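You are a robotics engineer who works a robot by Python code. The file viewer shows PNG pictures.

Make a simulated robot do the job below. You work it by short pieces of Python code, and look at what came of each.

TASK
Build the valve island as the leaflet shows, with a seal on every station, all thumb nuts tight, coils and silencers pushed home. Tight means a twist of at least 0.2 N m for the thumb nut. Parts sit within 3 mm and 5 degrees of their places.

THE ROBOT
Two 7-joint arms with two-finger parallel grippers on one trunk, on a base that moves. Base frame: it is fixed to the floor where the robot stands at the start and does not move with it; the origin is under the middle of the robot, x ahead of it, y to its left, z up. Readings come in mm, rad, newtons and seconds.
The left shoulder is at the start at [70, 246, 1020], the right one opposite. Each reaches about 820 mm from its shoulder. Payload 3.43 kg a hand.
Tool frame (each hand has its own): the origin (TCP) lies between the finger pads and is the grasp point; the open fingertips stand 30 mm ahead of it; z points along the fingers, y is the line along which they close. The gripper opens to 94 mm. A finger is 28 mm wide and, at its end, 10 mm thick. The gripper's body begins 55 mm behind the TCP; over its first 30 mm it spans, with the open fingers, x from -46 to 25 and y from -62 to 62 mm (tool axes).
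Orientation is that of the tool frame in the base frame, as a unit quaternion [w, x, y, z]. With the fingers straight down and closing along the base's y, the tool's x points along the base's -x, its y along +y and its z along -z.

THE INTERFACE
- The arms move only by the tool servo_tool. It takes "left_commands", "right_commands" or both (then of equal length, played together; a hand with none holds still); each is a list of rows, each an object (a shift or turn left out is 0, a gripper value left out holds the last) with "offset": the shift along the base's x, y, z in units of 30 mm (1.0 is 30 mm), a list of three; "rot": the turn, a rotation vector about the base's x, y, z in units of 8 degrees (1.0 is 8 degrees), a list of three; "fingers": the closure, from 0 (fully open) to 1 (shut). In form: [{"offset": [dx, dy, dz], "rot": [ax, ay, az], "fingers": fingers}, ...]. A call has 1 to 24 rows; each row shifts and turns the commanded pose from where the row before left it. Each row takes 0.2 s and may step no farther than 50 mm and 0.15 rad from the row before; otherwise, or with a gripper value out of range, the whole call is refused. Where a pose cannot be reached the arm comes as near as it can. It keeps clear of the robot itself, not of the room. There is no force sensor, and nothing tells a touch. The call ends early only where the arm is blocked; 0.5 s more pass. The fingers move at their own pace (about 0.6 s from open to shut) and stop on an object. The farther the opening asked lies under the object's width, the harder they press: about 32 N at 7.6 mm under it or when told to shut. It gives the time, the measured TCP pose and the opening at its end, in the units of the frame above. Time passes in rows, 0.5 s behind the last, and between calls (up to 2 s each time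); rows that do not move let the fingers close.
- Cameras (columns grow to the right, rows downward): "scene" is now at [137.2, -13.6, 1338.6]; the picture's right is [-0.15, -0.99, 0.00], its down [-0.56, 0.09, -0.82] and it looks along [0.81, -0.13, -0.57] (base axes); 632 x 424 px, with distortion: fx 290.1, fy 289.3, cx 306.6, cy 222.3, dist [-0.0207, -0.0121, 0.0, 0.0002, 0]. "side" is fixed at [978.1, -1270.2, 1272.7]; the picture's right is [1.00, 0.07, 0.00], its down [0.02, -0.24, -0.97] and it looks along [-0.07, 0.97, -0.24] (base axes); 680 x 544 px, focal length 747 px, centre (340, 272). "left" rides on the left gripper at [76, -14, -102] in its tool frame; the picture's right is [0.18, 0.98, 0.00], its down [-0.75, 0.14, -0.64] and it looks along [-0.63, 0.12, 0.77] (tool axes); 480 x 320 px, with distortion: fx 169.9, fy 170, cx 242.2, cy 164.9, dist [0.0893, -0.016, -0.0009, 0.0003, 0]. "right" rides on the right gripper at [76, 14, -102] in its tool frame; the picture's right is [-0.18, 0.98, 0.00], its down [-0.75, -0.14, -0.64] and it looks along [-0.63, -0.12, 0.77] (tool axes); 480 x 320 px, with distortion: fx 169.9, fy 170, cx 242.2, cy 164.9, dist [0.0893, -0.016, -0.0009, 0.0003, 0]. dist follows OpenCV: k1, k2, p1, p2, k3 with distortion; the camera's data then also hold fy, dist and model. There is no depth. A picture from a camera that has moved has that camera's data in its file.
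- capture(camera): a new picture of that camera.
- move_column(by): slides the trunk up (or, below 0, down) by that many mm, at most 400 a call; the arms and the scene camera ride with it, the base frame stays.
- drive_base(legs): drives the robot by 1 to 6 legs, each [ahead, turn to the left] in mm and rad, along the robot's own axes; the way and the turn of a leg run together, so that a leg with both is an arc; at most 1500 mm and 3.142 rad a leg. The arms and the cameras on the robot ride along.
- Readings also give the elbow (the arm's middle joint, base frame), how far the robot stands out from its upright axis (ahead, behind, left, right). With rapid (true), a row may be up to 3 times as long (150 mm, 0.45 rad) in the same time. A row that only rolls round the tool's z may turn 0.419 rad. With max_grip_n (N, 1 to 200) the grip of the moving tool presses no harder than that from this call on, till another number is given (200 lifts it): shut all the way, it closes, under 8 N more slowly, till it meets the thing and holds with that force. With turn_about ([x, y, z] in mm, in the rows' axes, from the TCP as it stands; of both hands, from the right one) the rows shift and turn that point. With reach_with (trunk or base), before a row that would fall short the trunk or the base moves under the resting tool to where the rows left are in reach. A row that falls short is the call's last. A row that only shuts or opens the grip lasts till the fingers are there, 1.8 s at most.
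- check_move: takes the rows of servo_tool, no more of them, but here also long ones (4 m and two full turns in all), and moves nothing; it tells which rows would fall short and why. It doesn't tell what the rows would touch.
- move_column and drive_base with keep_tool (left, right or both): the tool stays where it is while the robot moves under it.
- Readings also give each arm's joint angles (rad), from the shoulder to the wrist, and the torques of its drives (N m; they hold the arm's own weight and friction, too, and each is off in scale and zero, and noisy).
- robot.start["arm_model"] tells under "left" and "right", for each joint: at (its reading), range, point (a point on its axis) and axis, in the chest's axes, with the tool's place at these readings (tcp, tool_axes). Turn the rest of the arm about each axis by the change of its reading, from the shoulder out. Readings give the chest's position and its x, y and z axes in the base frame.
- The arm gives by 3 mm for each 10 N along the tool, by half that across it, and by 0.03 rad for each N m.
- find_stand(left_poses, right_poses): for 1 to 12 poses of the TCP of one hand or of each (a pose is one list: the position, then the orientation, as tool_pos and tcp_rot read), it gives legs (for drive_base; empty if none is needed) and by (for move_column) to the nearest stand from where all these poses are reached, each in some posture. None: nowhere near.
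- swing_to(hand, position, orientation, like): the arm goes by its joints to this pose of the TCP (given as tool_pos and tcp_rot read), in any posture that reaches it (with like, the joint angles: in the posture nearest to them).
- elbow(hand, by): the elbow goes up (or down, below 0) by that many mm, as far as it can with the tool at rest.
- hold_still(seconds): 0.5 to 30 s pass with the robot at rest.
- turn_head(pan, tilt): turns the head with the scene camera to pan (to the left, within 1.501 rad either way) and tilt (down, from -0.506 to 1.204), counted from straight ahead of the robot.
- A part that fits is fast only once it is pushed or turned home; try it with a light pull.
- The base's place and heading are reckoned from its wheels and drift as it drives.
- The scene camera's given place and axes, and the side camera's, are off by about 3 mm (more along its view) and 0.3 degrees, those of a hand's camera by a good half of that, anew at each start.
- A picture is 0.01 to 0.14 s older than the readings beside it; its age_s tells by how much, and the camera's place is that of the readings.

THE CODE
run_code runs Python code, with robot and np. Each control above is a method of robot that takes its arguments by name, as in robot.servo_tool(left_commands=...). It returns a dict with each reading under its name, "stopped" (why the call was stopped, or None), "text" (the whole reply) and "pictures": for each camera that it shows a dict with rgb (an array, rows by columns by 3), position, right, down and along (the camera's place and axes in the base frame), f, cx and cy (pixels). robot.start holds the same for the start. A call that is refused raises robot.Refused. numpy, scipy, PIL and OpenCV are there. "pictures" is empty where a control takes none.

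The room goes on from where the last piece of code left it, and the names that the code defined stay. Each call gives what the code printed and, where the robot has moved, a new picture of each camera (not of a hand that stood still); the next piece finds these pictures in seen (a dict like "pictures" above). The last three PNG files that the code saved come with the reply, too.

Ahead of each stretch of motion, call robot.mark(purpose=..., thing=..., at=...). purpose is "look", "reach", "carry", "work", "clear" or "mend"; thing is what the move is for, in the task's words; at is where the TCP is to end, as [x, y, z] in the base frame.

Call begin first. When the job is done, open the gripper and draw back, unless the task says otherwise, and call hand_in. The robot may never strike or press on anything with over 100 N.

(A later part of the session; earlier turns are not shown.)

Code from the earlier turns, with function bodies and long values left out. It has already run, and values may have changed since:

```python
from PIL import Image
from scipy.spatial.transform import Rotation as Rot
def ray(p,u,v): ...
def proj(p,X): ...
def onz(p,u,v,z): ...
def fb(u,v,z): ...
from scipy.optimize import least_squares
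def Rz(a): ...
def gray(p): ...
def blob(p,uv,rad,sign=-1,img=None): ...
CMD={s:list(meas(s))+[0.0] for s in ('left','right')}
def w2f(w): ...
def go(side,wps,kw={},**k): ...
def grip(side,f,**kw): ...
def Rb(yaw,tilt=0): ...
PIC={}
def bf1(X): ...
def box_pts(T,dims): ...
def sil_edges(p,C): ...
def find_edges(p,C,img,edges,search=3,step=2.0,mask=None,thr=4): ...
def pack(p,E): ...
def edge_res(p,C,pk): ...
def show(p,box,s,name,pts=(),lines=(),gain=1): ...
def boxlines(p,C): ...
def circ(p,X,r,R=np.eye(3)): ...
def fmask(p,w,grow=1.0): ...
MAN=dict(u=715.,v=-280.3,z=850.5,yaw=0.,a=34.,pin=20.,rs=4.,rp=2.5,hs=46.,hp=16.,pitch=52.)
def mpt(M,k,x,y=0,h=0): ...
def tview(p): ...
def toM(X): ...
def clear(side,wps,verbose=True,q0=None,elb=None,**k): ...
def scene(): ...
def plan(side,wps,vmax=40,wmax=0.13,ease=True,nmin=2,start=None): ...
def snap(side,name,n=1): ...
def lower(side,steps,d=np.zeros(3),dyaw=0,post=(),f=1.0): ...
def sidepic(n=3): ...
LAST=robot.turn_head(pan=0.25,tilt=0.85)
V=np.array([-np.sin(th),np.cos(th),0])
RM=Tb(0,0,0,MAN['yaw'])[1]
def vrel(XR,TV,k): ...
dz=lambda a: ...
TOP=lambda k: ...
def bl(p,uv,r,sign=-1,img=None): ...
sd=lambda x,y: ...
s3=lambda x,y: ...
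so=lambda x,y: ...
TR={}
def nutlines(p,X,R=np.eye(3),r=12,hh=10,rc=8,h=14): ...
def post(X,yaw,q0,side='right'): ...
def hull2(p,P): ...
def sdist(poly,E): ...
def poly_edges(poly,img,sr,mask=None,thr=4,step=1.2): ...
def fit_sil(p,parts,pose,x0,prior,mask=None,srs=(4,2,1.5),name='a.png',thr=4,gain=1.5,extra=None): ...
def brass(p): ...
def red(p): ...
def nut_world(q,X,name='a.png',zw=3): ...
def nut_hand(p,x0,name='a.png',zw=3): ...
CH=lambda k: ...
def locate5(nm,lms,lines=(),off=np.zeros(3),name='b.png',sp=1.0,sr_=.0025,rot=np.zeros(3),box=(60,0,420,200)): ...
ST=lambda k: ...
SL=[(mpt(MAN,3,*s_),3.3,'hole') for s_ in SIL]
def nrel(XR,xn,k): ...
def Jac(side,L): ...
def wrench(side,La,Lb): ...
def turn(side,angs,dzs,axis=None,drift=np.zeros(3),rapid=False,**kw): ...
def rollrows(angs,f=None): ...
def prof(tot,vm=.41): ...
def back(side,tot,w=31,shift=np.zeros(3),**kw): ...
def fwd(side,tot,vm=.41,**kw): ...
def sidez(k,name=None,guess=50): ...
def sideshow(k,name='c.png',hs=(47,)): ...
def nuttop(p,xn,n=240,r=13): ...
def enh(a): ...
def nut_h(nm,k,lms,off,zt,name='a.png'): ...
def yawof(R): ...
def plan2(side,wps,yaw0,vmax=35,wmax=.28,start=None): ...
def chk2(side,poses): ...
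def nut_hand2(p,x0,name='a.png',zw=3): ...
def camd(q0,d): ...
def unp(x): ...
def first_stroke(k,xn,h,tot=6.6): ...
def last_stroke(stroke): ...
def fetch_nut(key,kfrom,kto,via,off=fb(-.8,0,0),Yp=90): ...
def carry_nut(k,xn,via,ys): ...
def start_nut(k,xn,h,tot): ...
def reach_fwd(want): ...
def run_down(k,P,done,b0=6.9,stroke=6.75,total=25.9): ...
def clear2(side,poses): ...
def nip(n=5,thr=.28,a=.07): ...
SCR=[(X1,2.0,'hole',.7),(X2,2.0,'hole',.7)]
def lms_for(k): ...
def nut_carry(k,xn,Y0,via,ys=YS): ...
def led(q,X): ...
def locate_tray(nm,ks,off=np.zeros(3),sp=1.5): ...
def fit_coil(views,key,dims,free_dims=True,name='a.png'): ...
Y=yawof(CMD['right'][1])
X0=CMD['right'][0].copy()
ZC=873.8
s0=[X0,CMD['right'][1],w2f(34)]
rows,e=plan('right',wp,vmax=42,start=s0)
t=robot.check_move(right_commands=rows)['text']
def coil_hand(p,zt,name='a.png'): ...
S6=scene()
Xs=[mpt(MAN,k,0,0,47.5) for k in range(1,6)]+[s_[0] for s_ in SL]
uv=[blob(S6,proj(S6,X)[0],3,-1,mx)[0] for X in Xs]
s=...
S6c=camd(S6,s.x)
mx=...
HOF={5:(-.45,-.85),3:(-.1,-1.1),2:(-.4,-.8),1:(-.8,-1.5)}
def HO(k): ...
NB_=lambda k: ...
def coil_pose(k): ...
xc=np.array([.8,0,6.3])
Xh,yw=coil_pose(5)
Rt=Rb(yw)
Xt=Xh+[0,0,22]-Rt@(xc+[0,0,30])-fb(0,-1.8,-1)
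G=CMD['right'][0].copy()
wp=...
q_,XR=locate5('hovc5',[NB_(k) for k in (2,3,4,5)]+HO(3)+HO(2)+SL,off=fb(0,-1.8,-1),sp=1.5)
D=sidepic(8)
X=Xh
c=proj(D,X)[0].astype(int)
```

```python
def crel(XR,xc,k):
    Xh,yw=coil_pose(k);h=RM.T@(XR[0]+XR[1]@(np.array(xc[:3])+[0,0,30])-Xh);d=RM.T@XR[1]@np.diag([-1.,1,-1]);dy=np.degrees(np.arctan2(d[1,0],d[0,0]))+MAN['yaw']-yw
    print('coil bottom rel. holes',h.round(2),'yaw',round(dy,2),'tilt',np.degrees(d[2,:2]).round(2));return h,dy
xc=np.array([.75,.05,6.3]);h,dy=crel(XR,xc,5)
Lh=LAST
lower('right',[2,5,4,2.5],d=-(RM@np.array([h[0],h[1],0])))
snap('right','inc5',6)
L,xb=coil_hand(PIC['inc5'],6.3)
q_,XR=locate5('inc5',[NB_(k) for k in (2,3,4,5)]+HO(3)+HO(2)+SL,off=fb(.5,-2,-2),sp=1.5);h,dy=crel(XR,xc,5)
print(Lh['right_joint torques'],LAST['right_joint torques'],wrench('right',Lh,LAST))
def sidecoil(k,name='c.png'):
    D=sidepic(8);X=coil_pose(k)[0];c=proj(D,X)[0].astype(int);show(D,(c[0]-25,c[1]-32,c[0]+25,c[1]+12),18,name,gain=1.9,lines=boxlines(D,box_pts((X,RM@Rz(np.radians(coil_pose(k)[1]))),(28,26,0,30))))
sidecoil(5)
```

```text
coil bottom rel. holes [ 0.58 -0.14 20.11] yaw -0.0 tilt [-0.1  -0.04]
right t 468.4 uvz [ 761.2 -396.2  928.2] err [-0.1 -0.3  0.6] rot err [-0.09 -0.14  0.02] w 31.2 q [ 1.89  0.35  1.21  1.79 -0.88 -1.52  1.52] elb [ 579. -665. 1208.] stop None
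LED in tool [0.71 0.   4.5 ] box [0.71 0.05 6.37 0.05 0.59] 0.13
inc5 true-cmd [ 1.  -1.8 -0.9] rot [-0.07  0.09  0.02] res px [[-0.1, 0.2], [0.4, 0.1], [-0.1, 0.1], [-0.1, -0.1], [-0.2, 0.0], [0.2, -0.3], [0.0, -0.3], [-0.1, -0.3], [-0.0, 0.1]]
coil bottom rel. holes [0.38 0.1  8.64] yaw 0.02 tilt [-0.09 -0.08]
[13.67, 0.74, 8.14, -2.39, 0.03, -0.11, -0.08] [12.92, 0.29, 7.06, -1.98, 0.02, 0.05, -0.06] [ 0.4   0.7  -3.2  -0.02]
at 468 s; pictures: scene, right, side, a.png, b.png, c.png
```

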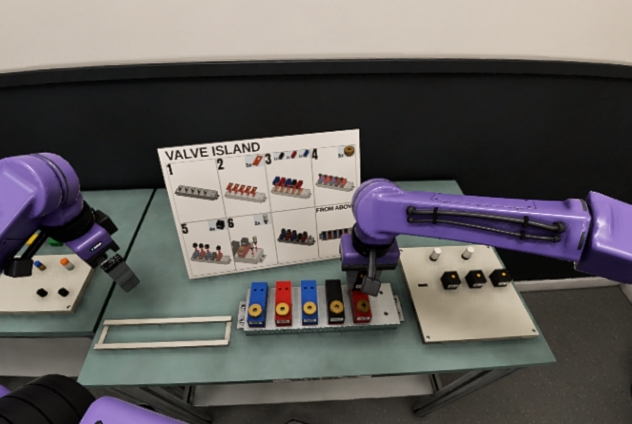

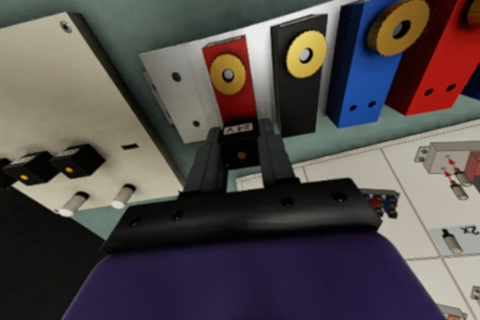

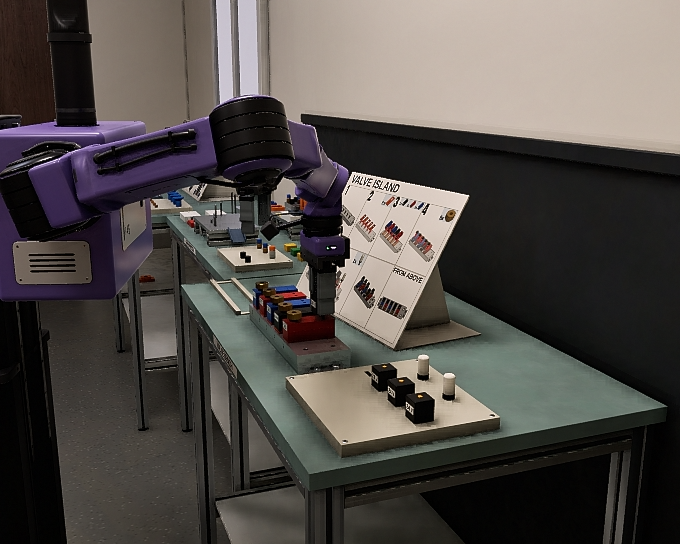

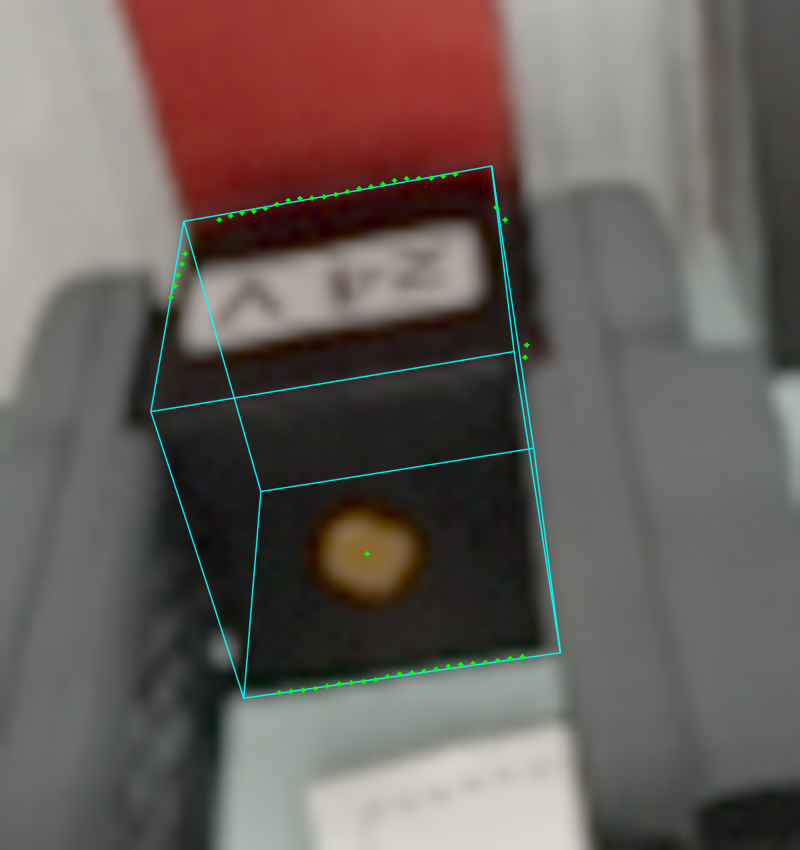

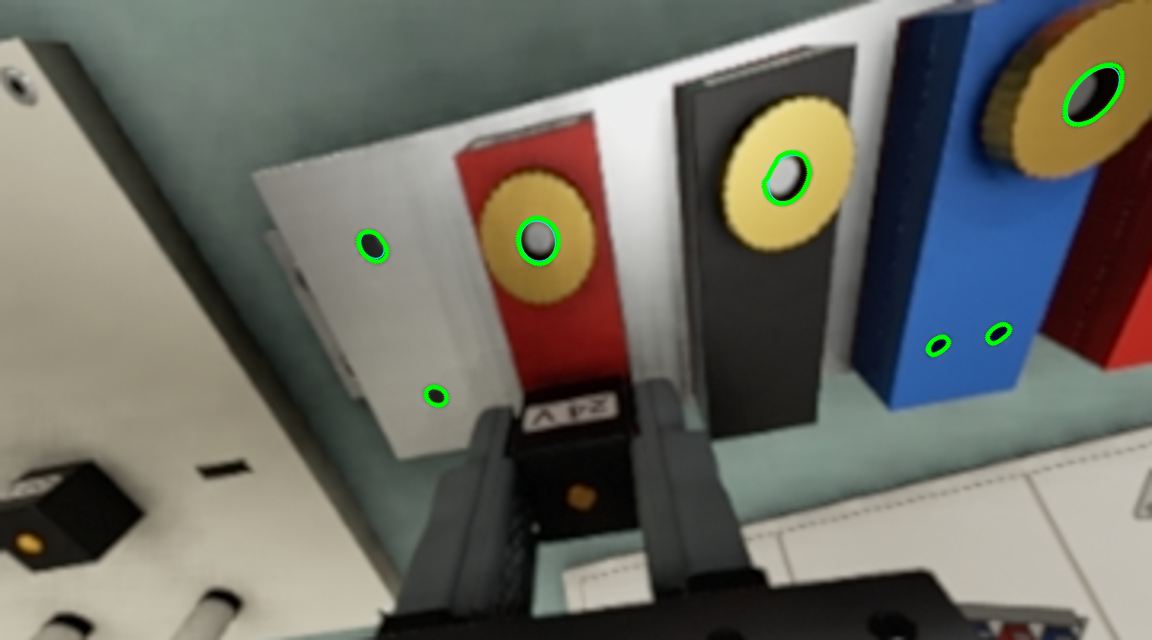

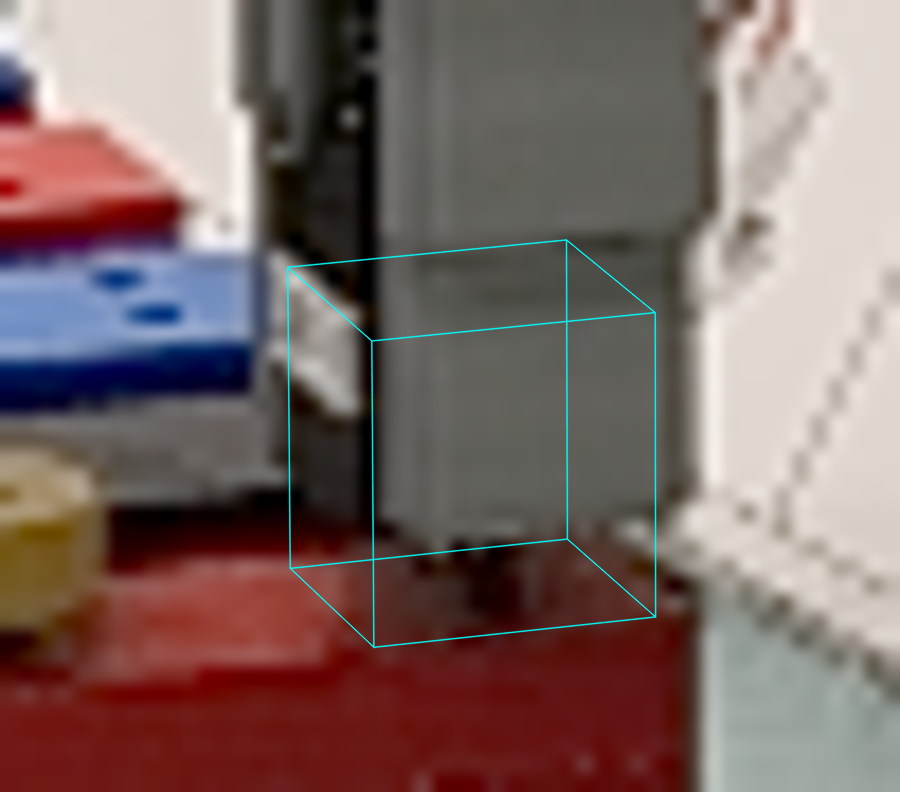

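```python
robot.mark(purpose='work',thing='push coil home on valve 5',at=(CMD['right'][0]-[0,0,9]).tolist())
lower('right',[3,4,3.5,2.5],d=RM@np.array([-.2,0,0]))
def coil_state(k,nm,lms,off):
    snap('right',nm,6)
    q_,XR=locate5(nm,lms,off=off,sp=2)
    # LED on the known axis gives its height
    Xh=coil_pose(k)[0];T=tview(PIC[nm]);c=proj(T,[0,0,3])[0];b=blob(T,c,6,1,red(T)-T['rgb'][...,2]*.7)[0]
    hs=np.arange(25,50,.02);e=[np.linalg.norm(proj(q_,Xh+[0,0,a])[0]-b) for a in hs];r=ray(T,*b)
    print('LED height over valve',hs[np.argmin(e)].round(2),'(home 31.8) miss px',np.min(e).round(2),'LED in tool at z4.5',(T['position']+r*(4.5-T['position'][2])/r[2]).round(2))
    h,dy=crel(XR,xc,k);print(LAST['right_joint torques'],wrench('right',Lh,LAST));sidecoil(k);return h
LM5=[NB_(k) for k in (2,3,4,5)]+HO(3)+HO(2)+SL
h=coil_state(5,'homec5',LM5,fb(.8,-1.8,2))
```

```text
right t 469.4 uvz [ 761.2 -395.5  920.4] err [0.  0.3 5.8] rot err [-0.04 -0.36 -0.12] w 31.2 q [ 1.87  0.35  1.2   1.79 -0.91 -1.5   1.51] elb [ 578. -662. 1205.] stop None
homec5 true-cmd [ 1.1 -1.8  3.8] rot [-0.07  0.06  0.  ] res px [[-0.1, 0.2], [0.3, -0.1], [-0.0, 0.2], [-0.1, -0.0], [-0.3, 0.2], [0.2, -0.2], [0.0, -0.2], [-0.1, -0.3], [0.1, 0.2]]
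LED height over valve 32.7 (home 31.8) miss px 0.26 LED in tool at z4.5 [ 0.67 -0.    4.5 ]
coil bottom rel. holes [0.35 0.12 0.32] yaw 0.0 tilt [-0.06 -0.07]
[9.31, -0.88, 3.56, -0.72, -0.03, 0.28, -0.11] [  1.2    2.   -14.4    0.03]
at 469 s; pictures: scene, right, side, b.png, c.png
```

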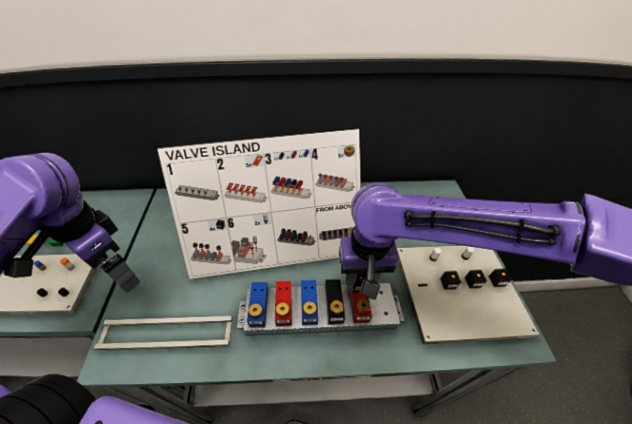

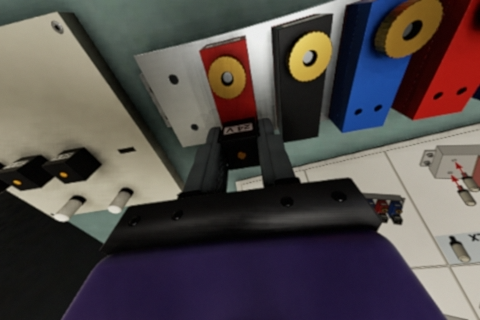

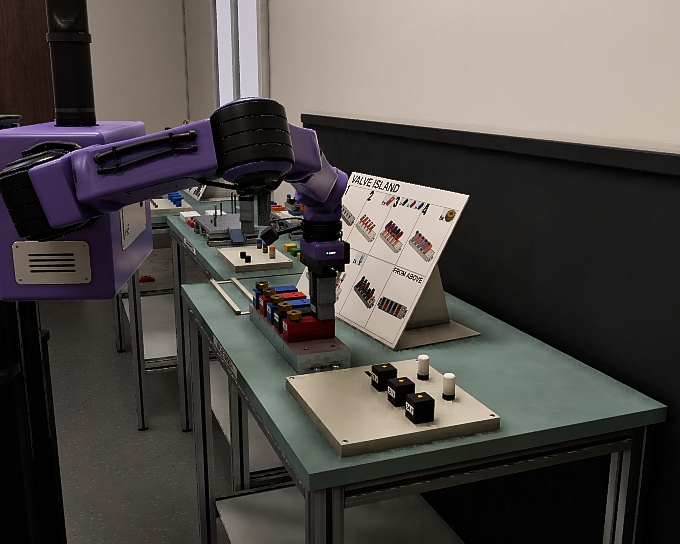

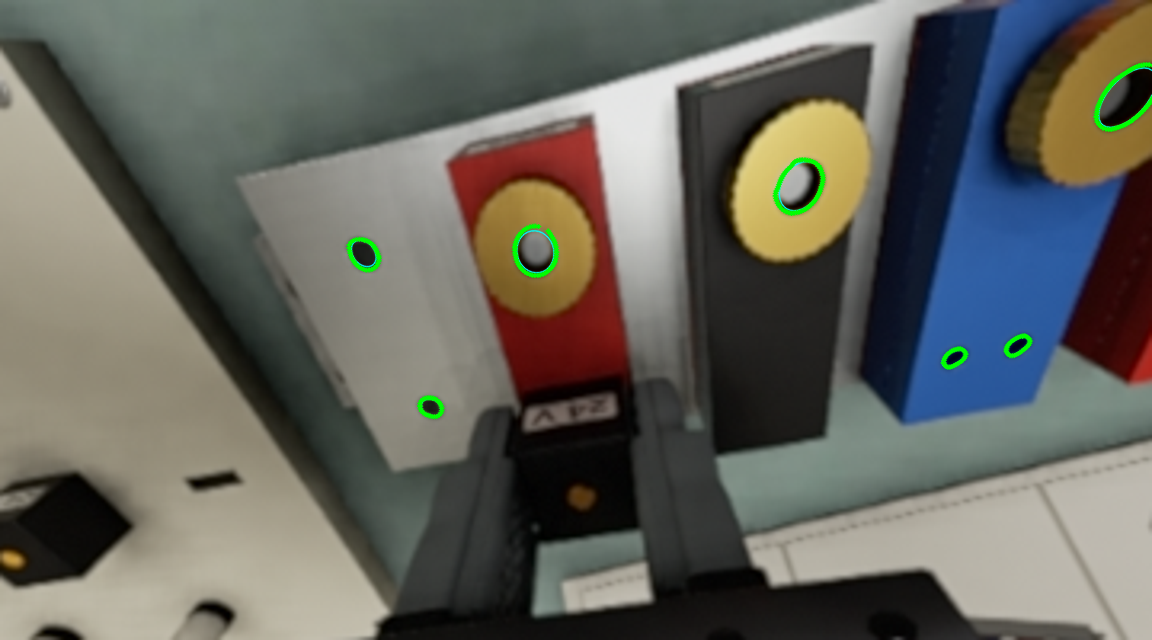

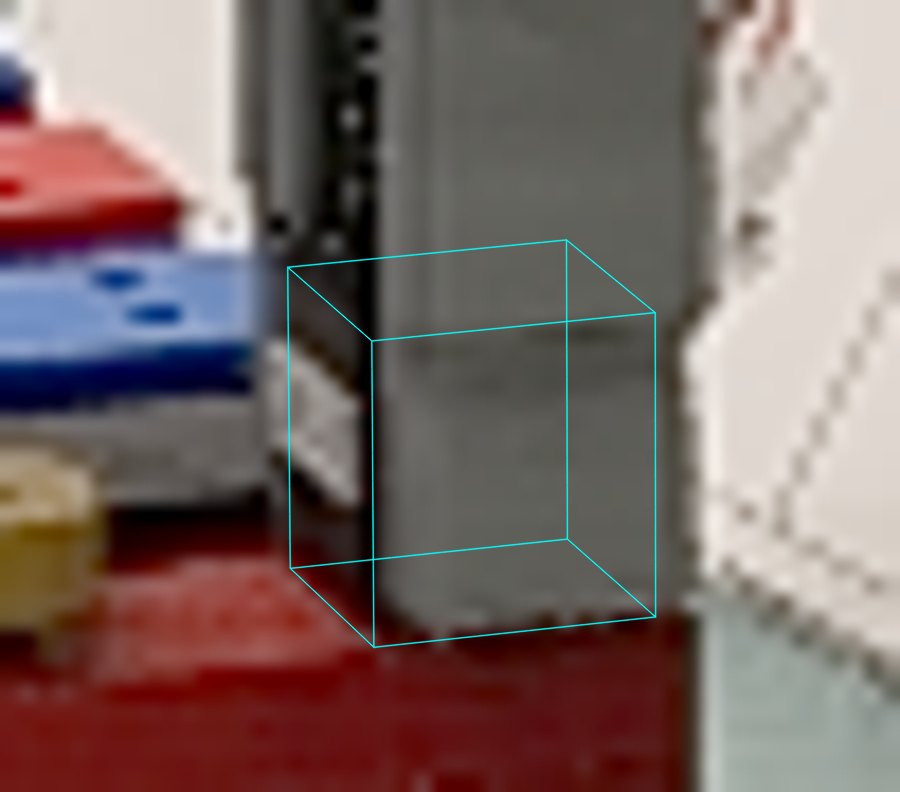

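```python
lower('right',[2.5,2])
h=coil_state(5,'homec5b',LM5,fb(.8,-1.8,7))
```

```text
right t 470.2 uvz [ 761.1 -395.4  920.4] err [-0.   0.5 10.3] rot err [-0.02 -0.47 -0.12] w 30.5 q [ 1.87  0.35  1.2   1.79 -0.91 -1.49  1.51] elb [ 578. -662. 1205.] stop None
homec5b true-cmd [ 1.1 -1.8  8.2] rot [-0.06  0.    0.04] res px [[-0.2, 0.2], [0.4, -0.2], [-0.1, 0.1], [-0.0, 0.0], [-0.2, 0.1], [0.2, -0.2], [0.1, -0.2], [-0.1, -0.3], [0.1, 0.3]]
LED height over valve 32.5 (home 31.8) miss px 0.31 LED in tool at z4.5 [ 0.68 -0.02  4.5 ]
coil bottom rel. holes [0.37 0.18 0.15] yaw 0.04 tilt [-0.   -0.06]
[5.36, -1.88, 0.33, 0.29, 0.17, 0.58, -0.05] [  1.1    3.5  -24.9   -0.03]
at 470 s; pictures: scene, side, b.png, c.png
```

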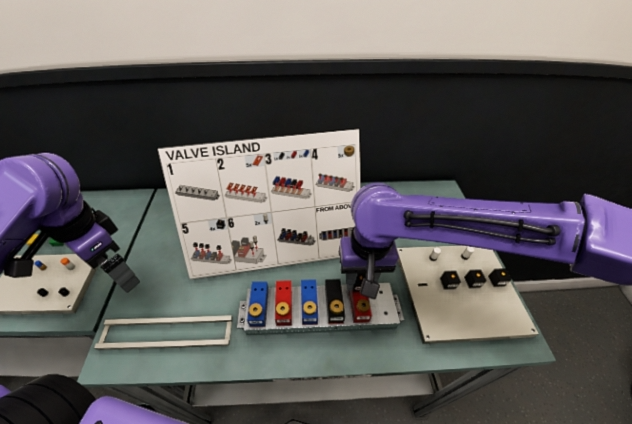

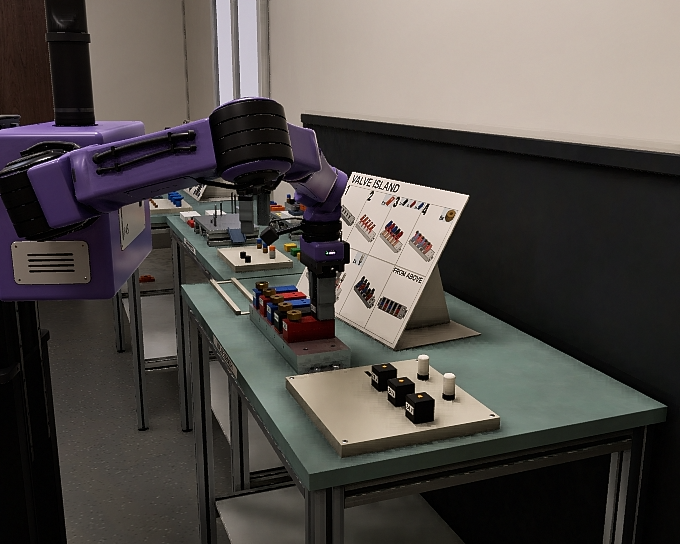

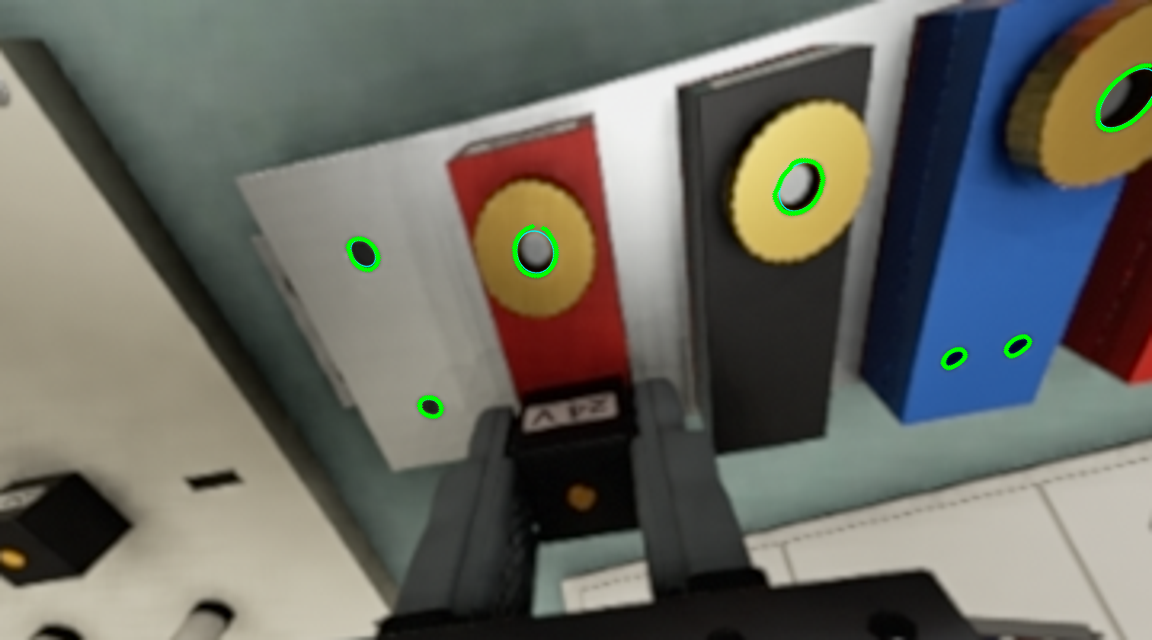

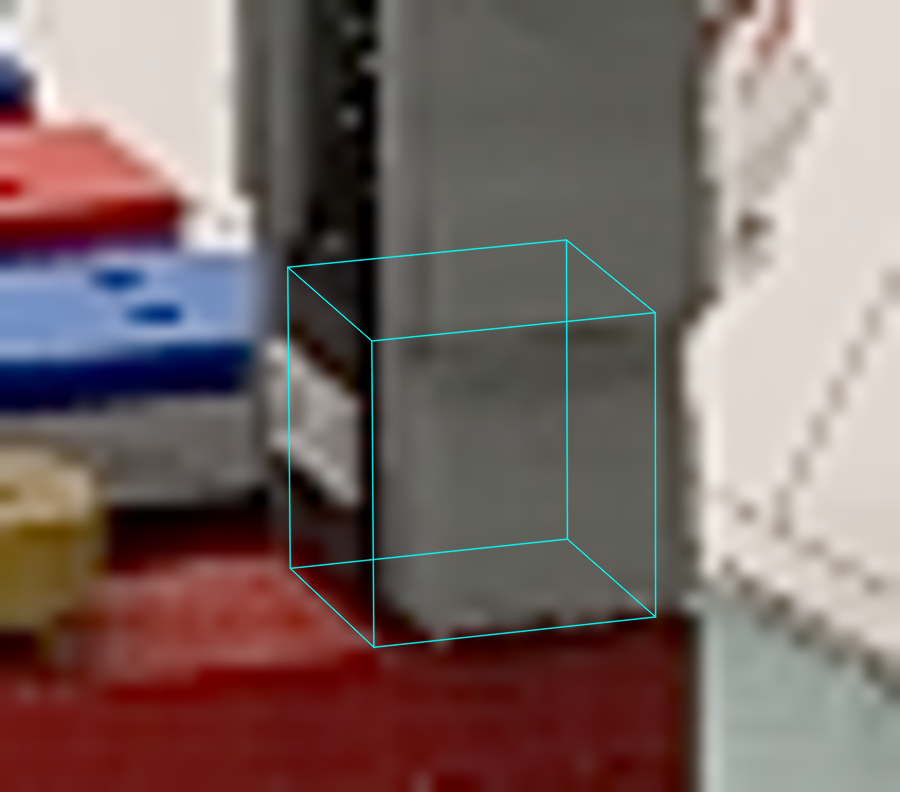

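```python
lower('right',[-6,-4.5,-2.5])
h=coil_state(5,'pullc5',LM5,fb(.8,-1.8,-4))
```

```text
right t 471.1 uvz [ 761.4 -395.5  920.5] err [ 0.3  0.3 -2.6] rot err [-0.22 -0.05  0.13] w 30.9 q [ 1.88  0.35  1.2   1.8  -0.9  -1.5   1.52] elb [ 580. -660. 1203.] stop None
pullc5 true-cmd [ 1.2 -1.8 -4.6] rot [-0.09  0.13  0.03] res px [[-0.2, 0.2], [0.4, -0.1], [-0.1, 0.3], [-0.1, -0.1], [-0.2, 0.0], [0.2, -0.3], [0.1, -0.2], [-0.2, -0.4], [0.1, 0.1]]
LED height over valve 32.82 (home 31.8) miss px 0.3 LED in tool at z4.5 [ 0.74 -0.    4.5 ]
coil bottom rel. holes [0.38 0.14 0.44] yaw 0.03 tilt [-0.13 -0.09]
[16.66, 1.96, 9.84, -2.33, 0.05, -0.07, -0.06] [-0.5  -0.3   6.6  -0.03]
at 471 s; pictures: scene, side, b.png, c.png
```

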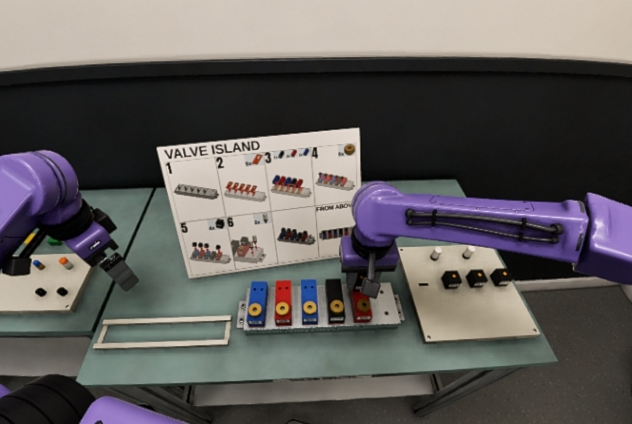

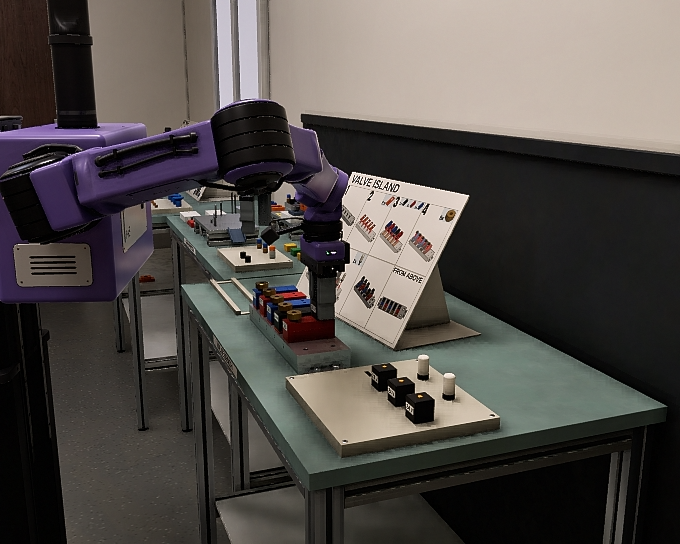

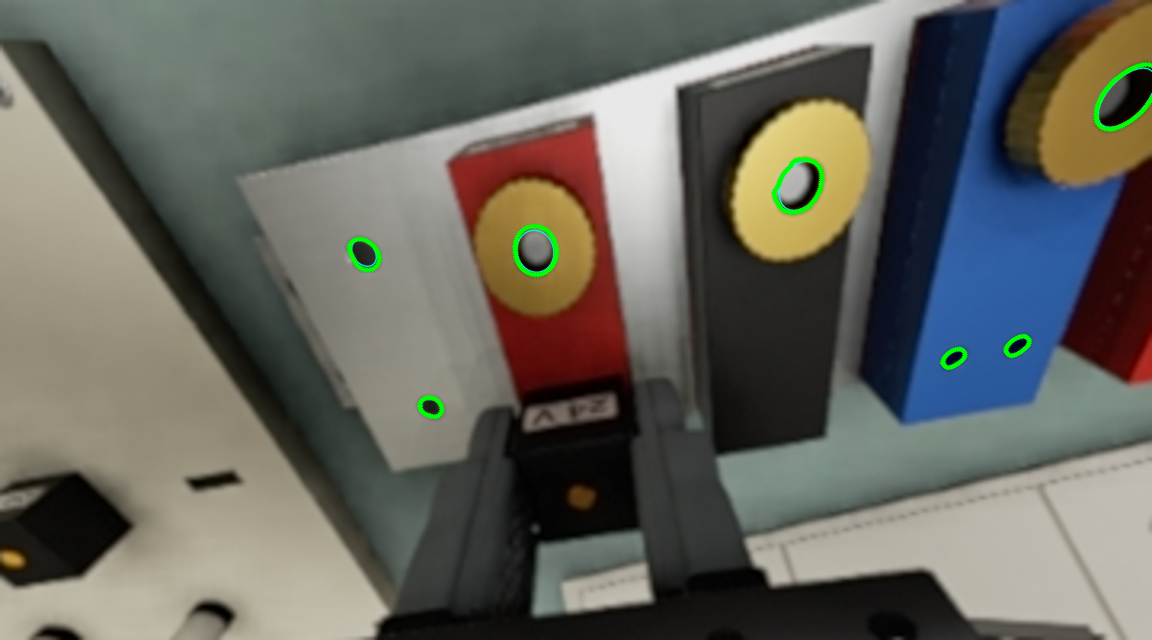

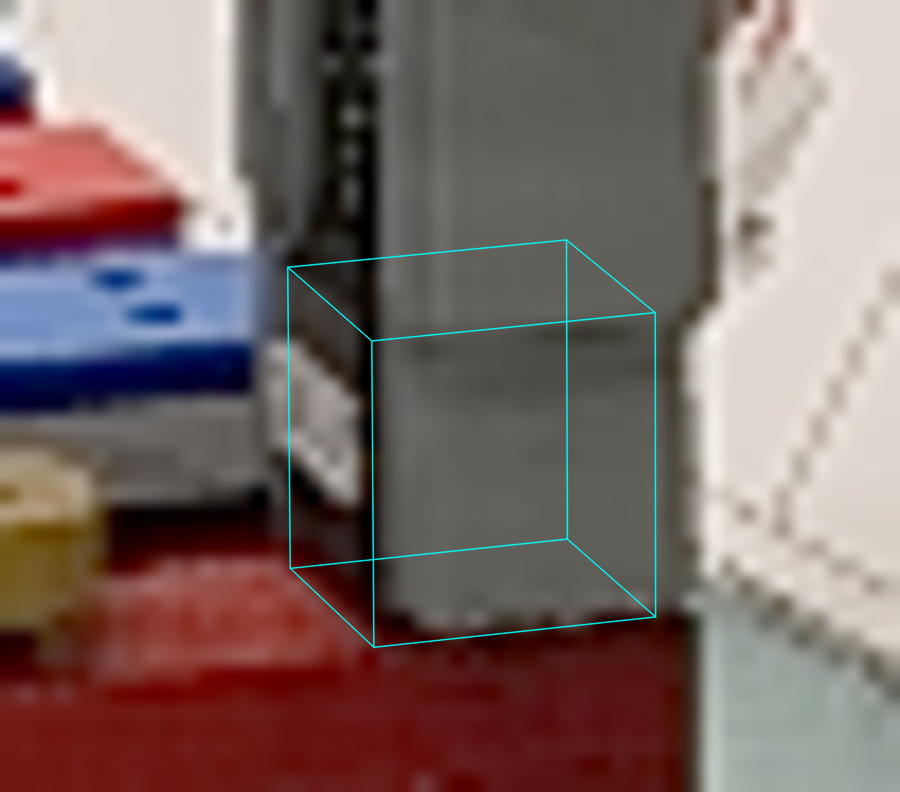

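```python
def fetch_coil(key,kfrom,kto,others,off=fb(0,-1.4,0)):
    X0=CMD['right'][0].copy();G=TR[key]*[1,1,0]-off
    wp=[(X0+[0,0,34],None,None,20),(fb(772,(X0@V+G@V)/2,960),Rb(0),w2f(42)),(G+fb(-1,14,935),None,None),(G+[0,0,905],None,None,26),(G+[0,0,ZC],None,None,13)]
    s0=[X0,CMD['right'][1],w2f(39)]
    rows,e=plan('right',wp,vmax=42,start=s0);t=robot.check_move(right_commands=rows)['text'];print(len(rows),t);assert 'every' in t
    robot.mark(purpose='clear',thing='coil on valve %d'%kfrom,at=(X0+[0,0,34]).tolist())
    grip('right',w2f(39))
    robot.mark(purpose='reach',thing='coil for station %d'%kto,at=(G+[0,0,ZC]).tolist())
    go('right',wp,vmax=42)
    snap('right','pick'+key,4)
    q_,XR=locate_tray('pick'+key,[key]+others,off+[0,0,-1.8],sp=1.2)
    xc=XR[1].T@(TR[key]-[0,0,1.8]-XR[0]);print('coil top centre in tool',xc.round(2))
    assert abs(xc[0])<2.5 and abs(xc[1])<2.5 and 4.5<xc[2]<7.3
    grip('right',1.0,max_grip_n=200);snap('right','held'+key,4)
    L,xb=coil_hand(PIC['held'+key],xc[2]);return np.array([L[0],L[1],xc[2]])
def carry_coil(k,xc,lms,off=fb(.7,-1.9,-2)):
    Xh,yw=coil_pose(k);Rt=Rb(yw);Xt=Xh+[0,0,16]-Rt@(xc+[0,0,30])-off;G=CMD['right'][0].copy()
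    wp=[(G+[0,0,12],None,None,9),(G+[0,0,48],None,None,24),(fb(772,-500,962),Rt,None),(Xt+fb(2,-45,33),None,None),(Xt+fb(0,-4,15),None,None,25),(Xt,None,None,10)]
    rows,e=plan('right',wp,vmax=40);t=robot.check_move(right_commands=rows)['text'];print(len(rows),t);assert 'every' in t
    X=G.copy();lo_=[]
    for r in rows:
        X=X+30*np.array(r['offset'])
        if -430<X@V<-365: lo_.append(X[2])
    print('pins over coil 5:',min(lo_)-xc[2]-30-12-(MAN['z']+33+32) if lo_ else None)
    return wp,Xt
xc=fetch_coil('c2',5,3,['c3','c4'])
wp,Xt=carry_coil(3,xc,None)
```

```text
12 every row is in reach
right t 471.7 uvz [ 762.4 -397.1  922.6] err [ 1.3 -1.2 -0.5] rot err [-0.11 -0.02  0.13] w 39.1 q [ 1.89  0.35  1.21  1.79 -0.89 -1.51  1.51] elb [ 581. -663. 1204.] stop None
right t 474.5 uvz [ 783.7 -610.6  872.1] err [ 1.1 -1.1 -1.7] rot err [-0.31 -0.19 -0.33] w 42.0 q [ 1.74  0.8   1.17  1.7  -1.05 -1.52  1.02] elb [ 498. -759. 1160.] stop None
pickc2 true-cmd [ 1.  -1.3 -2. ] [ 0.06  0.01 -0.04] res [[0.0, 0.3], [-0.1, -0.2], [0.0, -0.0]]
coil top centre in tool [ 0.98 -0.11  6.24]
right t 475.1 uvz [ 783.7 -610.3  872. ] err [ 1.1 -0.9 -1.8] rot err [-0.31 -0.19 -0.33] w 30.7 q [ 1.74  0.8   1.17  1.7  -1.05 -1.52  1.02] elb [ 498. -759. 1160.] stop None
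LED in tool [ 1.   -0.23  4.44] box [ 0.7  -0.31  6.65  0.15 -0.47] 0.1
16 every row is in reach
pins over coil 5: 4.973923664420113
at 475 s; pictures: scene, right, side, a.png
```

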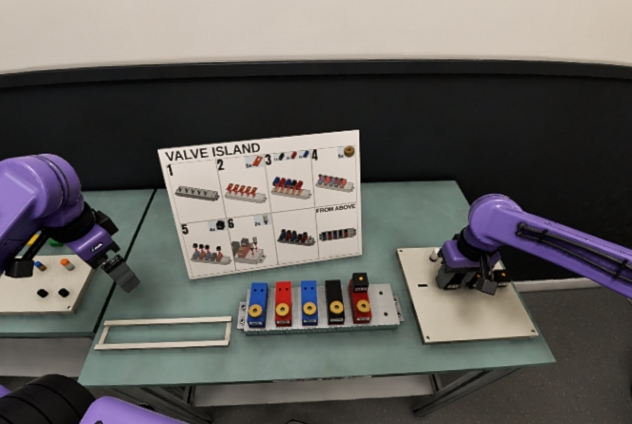

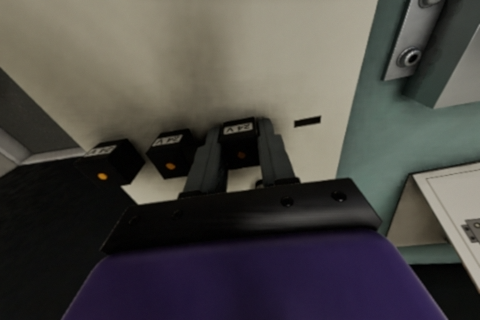

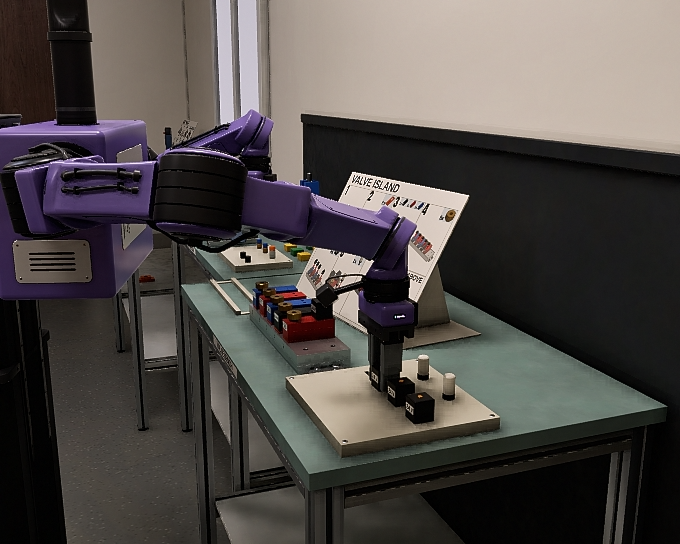

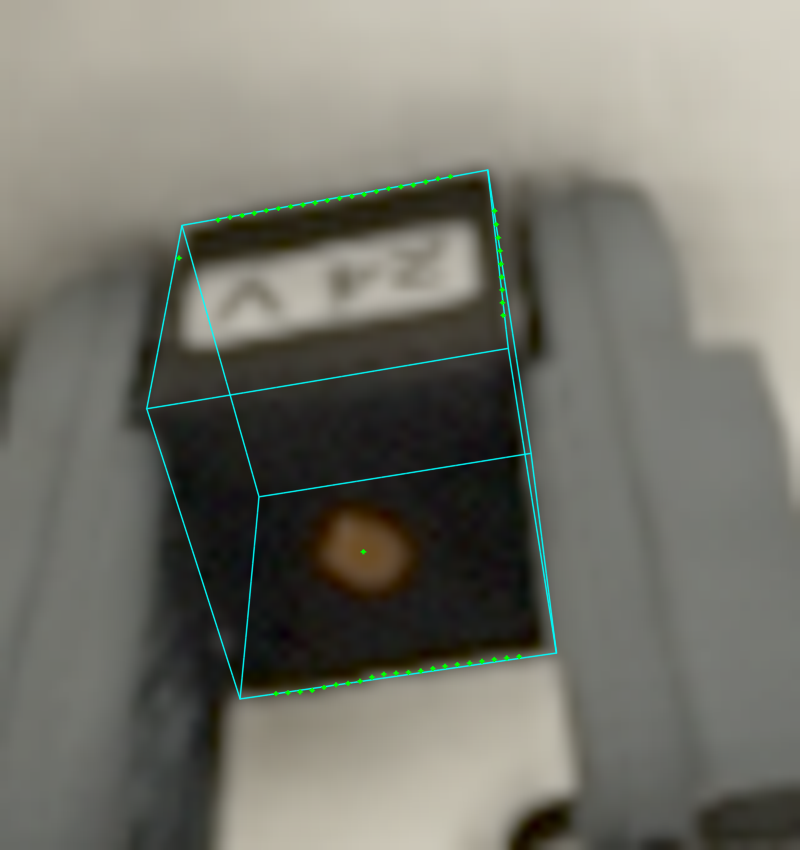

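```python
LEDm=lambda k:(coil_pose(k)[0]+[0,0,32.0]+RM@[.35,.1,0],2.8,'led',.5)
def carry_coil(k,xc,off=fb(.7,-1.9,-2)):
    Xh,yw=coil_pose(k);Rt=Rb(yw);Xt=Xh+[0,0,16]-Rt@(xc+[0,0,30])-off;G=CMD['right'][0].copy()
    wp=[(G+[0,0,12],None,None,9),(G+[0,0,50],None,None,26),(fb(772,-490,976),Rt,None),(Xt+fb(2,-34,44),None,None),(Xt+fb(0,-1,20),None,None,25),(Xt,None,None,11)]
    rows,e=plan('right',wp,vmax=40);t=robot.check_move(right_commands=rows)['text'];print(len(rows),t);assert 'every' in t
    X=G.copy();lo_=[]
    for r in rows:
        for j in range(4):
            X=X+7.5*np.array(r['offset'])
            for kk in (5,3,2):
                if kk>k and abs((X-mpt(MAN,kk,50))@V)<13+26: lo_.append(X[2]-(xc[2]+30+12 if abs((X-mpt(MAN,kk,50))@V)<27 else 32)-(MAN['z']+33+32))
    print('clearance over the coils',np.round(min(lo_),1));assert min(lo_)>8
    robot.mark(purpose='carry',thing='coil to valve %d'%k,at=(Xt-[0,0,16]).tolist())
    go('right',wp,vmax=40)
    nm='hovc%d'%k;snap('right',nm,6);L,xb=coil_hand(PIC[nm],xc[2]);xc=np.array([L[0],L[1],xc[2]])
    q_,XR=locate5(nm,lmc(k),off=off,sp=1.5);h,dy=crel(XR,xc,k);return xc,h,dy,q_
lmc=lambda k:[NB_(j) for j in range(1,6)]+sum([HO(j) for j in (1,2,3) if j<k],[])+SL+(SCR if k<3 else [])
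xc,h,dy,q_=carry_coil(3,xc)
mx=q_['rgb'].max(2).astype(float)
for k in (1,2): print(k,[ (toM(onz(q_,*blob(q_,proj(q_,l[0])[0],5,-1,mx)[0],MAN['z']+33))-toM(l[0])).round(2)[:2].tolist() for l in HO(k)])
D=sidepic(8);c=proj(D,coil_pose(3)[0])[0].astype(int);show(D,(c[0]-25,c[1]-32,c[0]+25,c[1]+12),18,'c.png',gain=1.9,lines=[circ(D,l[0]+[0,0,a],2) for l in HO(3) for a in (0,5)])
```

```text
16 every row is in reach
clearance over the coils 16.5
right t 478.7 uvz [ 760.6 -290.5  935.4] err [-1.1  1.5 -0.7] rot err [ 0.    0.   -0.06] w 30.7 q [ 1.91  0.04  1.25  1.62 -0.79 -1.51  1.64] elb [ 611. -579. 1218.] stop None
LED in tool [0.86 0.05 4.44] box [ 0.92  0.2   6.27 -0.14  0.97] 0.21
hovc3 true-cmd [ 0.1 -1.1 -2.3] rot [-0.07  0.01 -0.13] res px [[-0.1, 0.3], [0.3, 0.2], [-0.1, 0.4], [-0.0, -0.2], [-0.1, -0.3], [0.7, -1.1], [0.4, -0.4], [-0.2, -0.5], [-0.3, -0.2], [0.2, 0.1], [-0.3, 0.2]]
coil bottom rel. holes [-0.5   0.99 15.75] yaw -0.13 tilt [-0.01 -0.07]
1 [[0.84, -0.32], [0.27, -0.19]]
2 [[0.56, 0.11], [0.45, 0.02]]
at 479 s; pictures: scene, right, side, a.png, b.png, c.png
```

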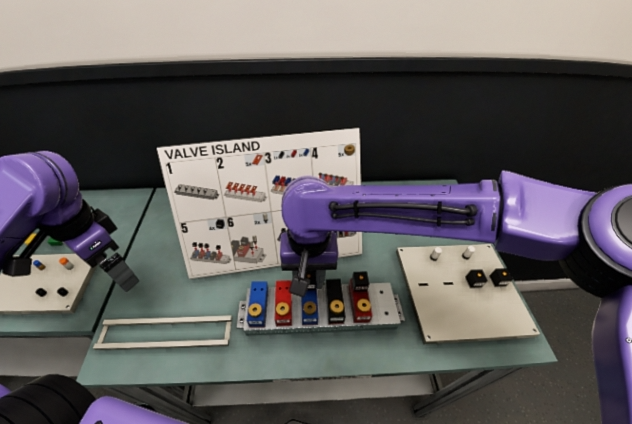

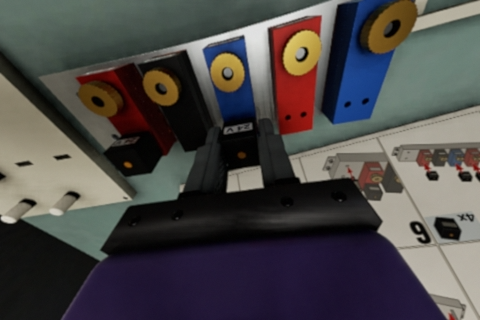

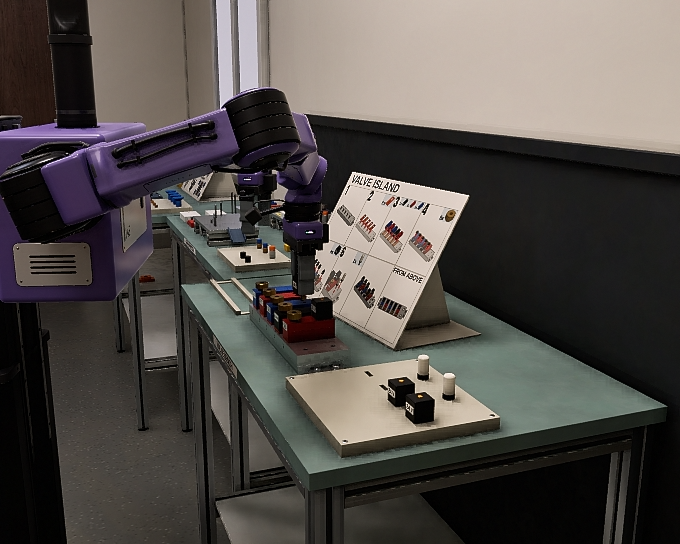

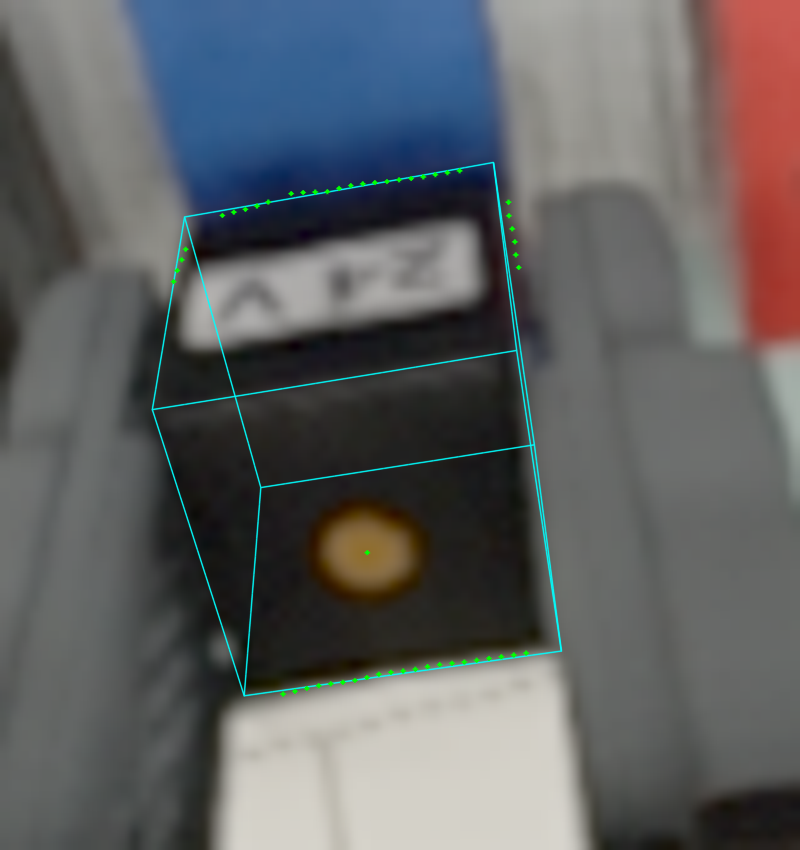

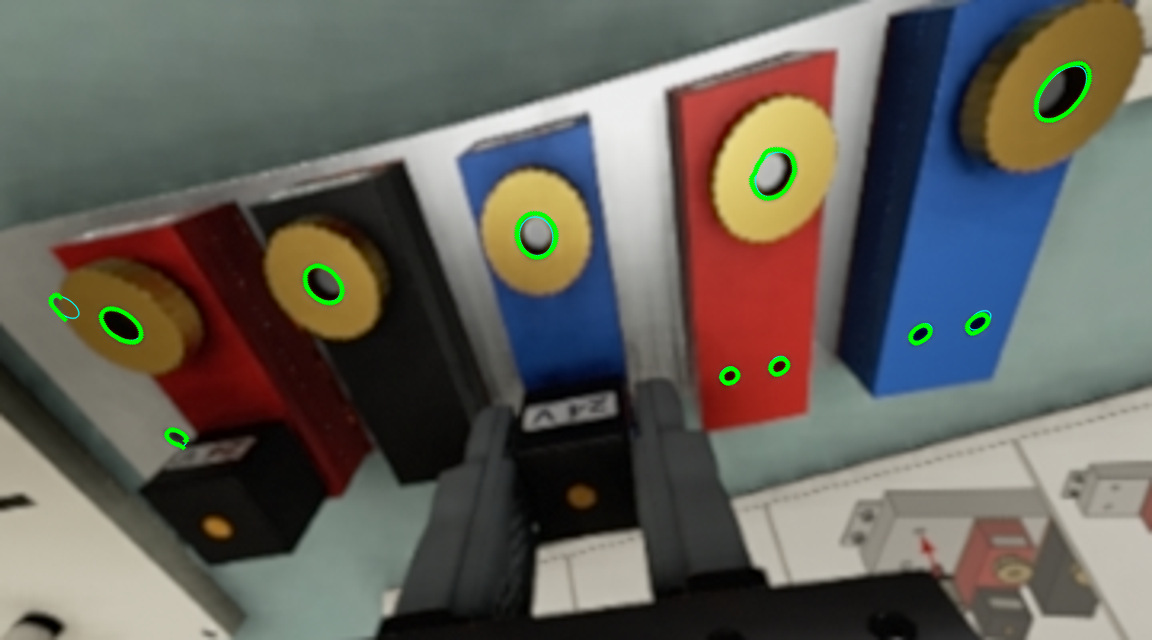

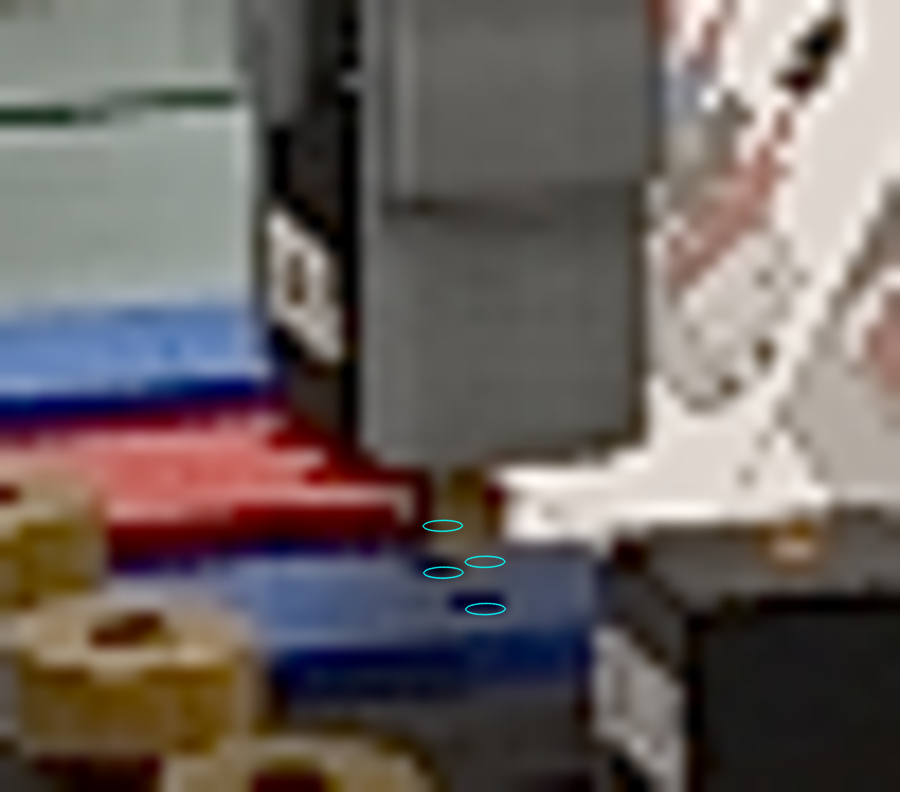

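```python
def seat_coil(k,xc_,h,dy,corr=(.3,0)):
    global Lh,xc
    xc=xc_;Lh=LAST;dn=h[2]-6.2
    lower('right',list(np.array([.15,.35,.3,.2])*dn),d=-(RM@np.array([h[0]-corr[0],h[1]-corr[1],0])),dyaw=-dy)
    nm='inc%d'%k;snap('right',nm,4);L,xb=coil_hand(PIC[nm],xc[2])
    q_,XR=locate5(nm,lmc(k),off=fb(.5,-1.5,-1),sp=1.5,name=None);h,dy=crel(XR,xc,k);w=wrench('right',Lh,LAST);print(w)
    if h[2]>9.3 or abs(L[0]-xc[0])>.6 or w[2]<-9: print('NOT IN');return None
    robot.mark(purpose='work',thing='push coil home on valve %d'%k,at=(CMD['right'][0]-[0,0,h[2]]).tolist())
    lower('right',list(np.array([.22,.3,.25,.15,.08])*(h[2]+7.8)))
    return coil_state(k,'homec%d'%k,lmc(k),fb(.6,-1.6,7))
lmc=lambda k:[NB_(j) for j in range(1,6)]+sum([HO(j) for j in (1,2,3) if j<k],[])+(SCR if k<3 else [])
HOF[2]=(-.05,-.75);HOF[1]=(-.4,-1.7)
hh=seat_coil(3,xc,h,dy)
```

```text
right t 479.9 uvz [ 761.3 -293.   927.5] err [-1.2  0.1  1. ] rot err [ 0.11  0.02 -0.18] w 30.7 q [ 1.9   0.04  1.24  1.62 -0.81 -1.49  1.62] elb [ 613. -579. 1217.] stop None
LED in tool [0.81 0.08 4.44] box [ 1.29  0.2   5.58 -0.14  0.62] 0.18
inc3 true-cmd [ 0.1 -1.4 -0. ] rot [ 0.12  0.01 -0.24] res px [[-0.1, 0.1], [0.3, 0.1], [-0.1, 0.4], [-0.1, -0.1], [0.0, -0.2], [0.4, -0.5], [0.2, 0.1], [-0.1, -0.1], [-0.3, -0.0]]
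coil bottom rel. holes [ 0.3  -0.17  8.42] yaw -0.11 tilt [-0.02  0.12]
[-0.3  -3.5  -3.1  -0.01]
right t 481.1 uvz [ 761.  -292.5  919.2] err [-1.5  0.5  8.9] rot err [-0.06 -0.25 -0.07] w 30.8 q [ 1.88  0.04  1.23  1.61 -0.83 -1.48  1.63] elb [ 613. -576. 1205.] stop None
homec3 true-cmd [-0.  -1.3  8.1] rot [-0.   -0.01 -0.24] res px [[-0.3, 0.1], [0.3, 0.0], [-0.1, 0.4], [-0.0, -0.1], [-0.1, -0.2], [0.5, -0.5], [0.2, 0.1], [-0.0, -0.1], [-0.1, 0.1]]
LED height over valve 32.52 (home 31.8) miss px 0.07 LED in tool at z4.5 [0.77 0.06 4.5 ]
coil bottom rel. holes [ 0.25 -0.14  0.31] yaw -0.11 tilt [ 0.01 -0.  ]
[6.69, 0.74, 0.37, 0.02, -0.14, 0.05, 0.1] [  0.6   -0.3  -21.4   -0.12]
at 481 s; pictures: scene, right, side, a.png, b.png, c.png
```

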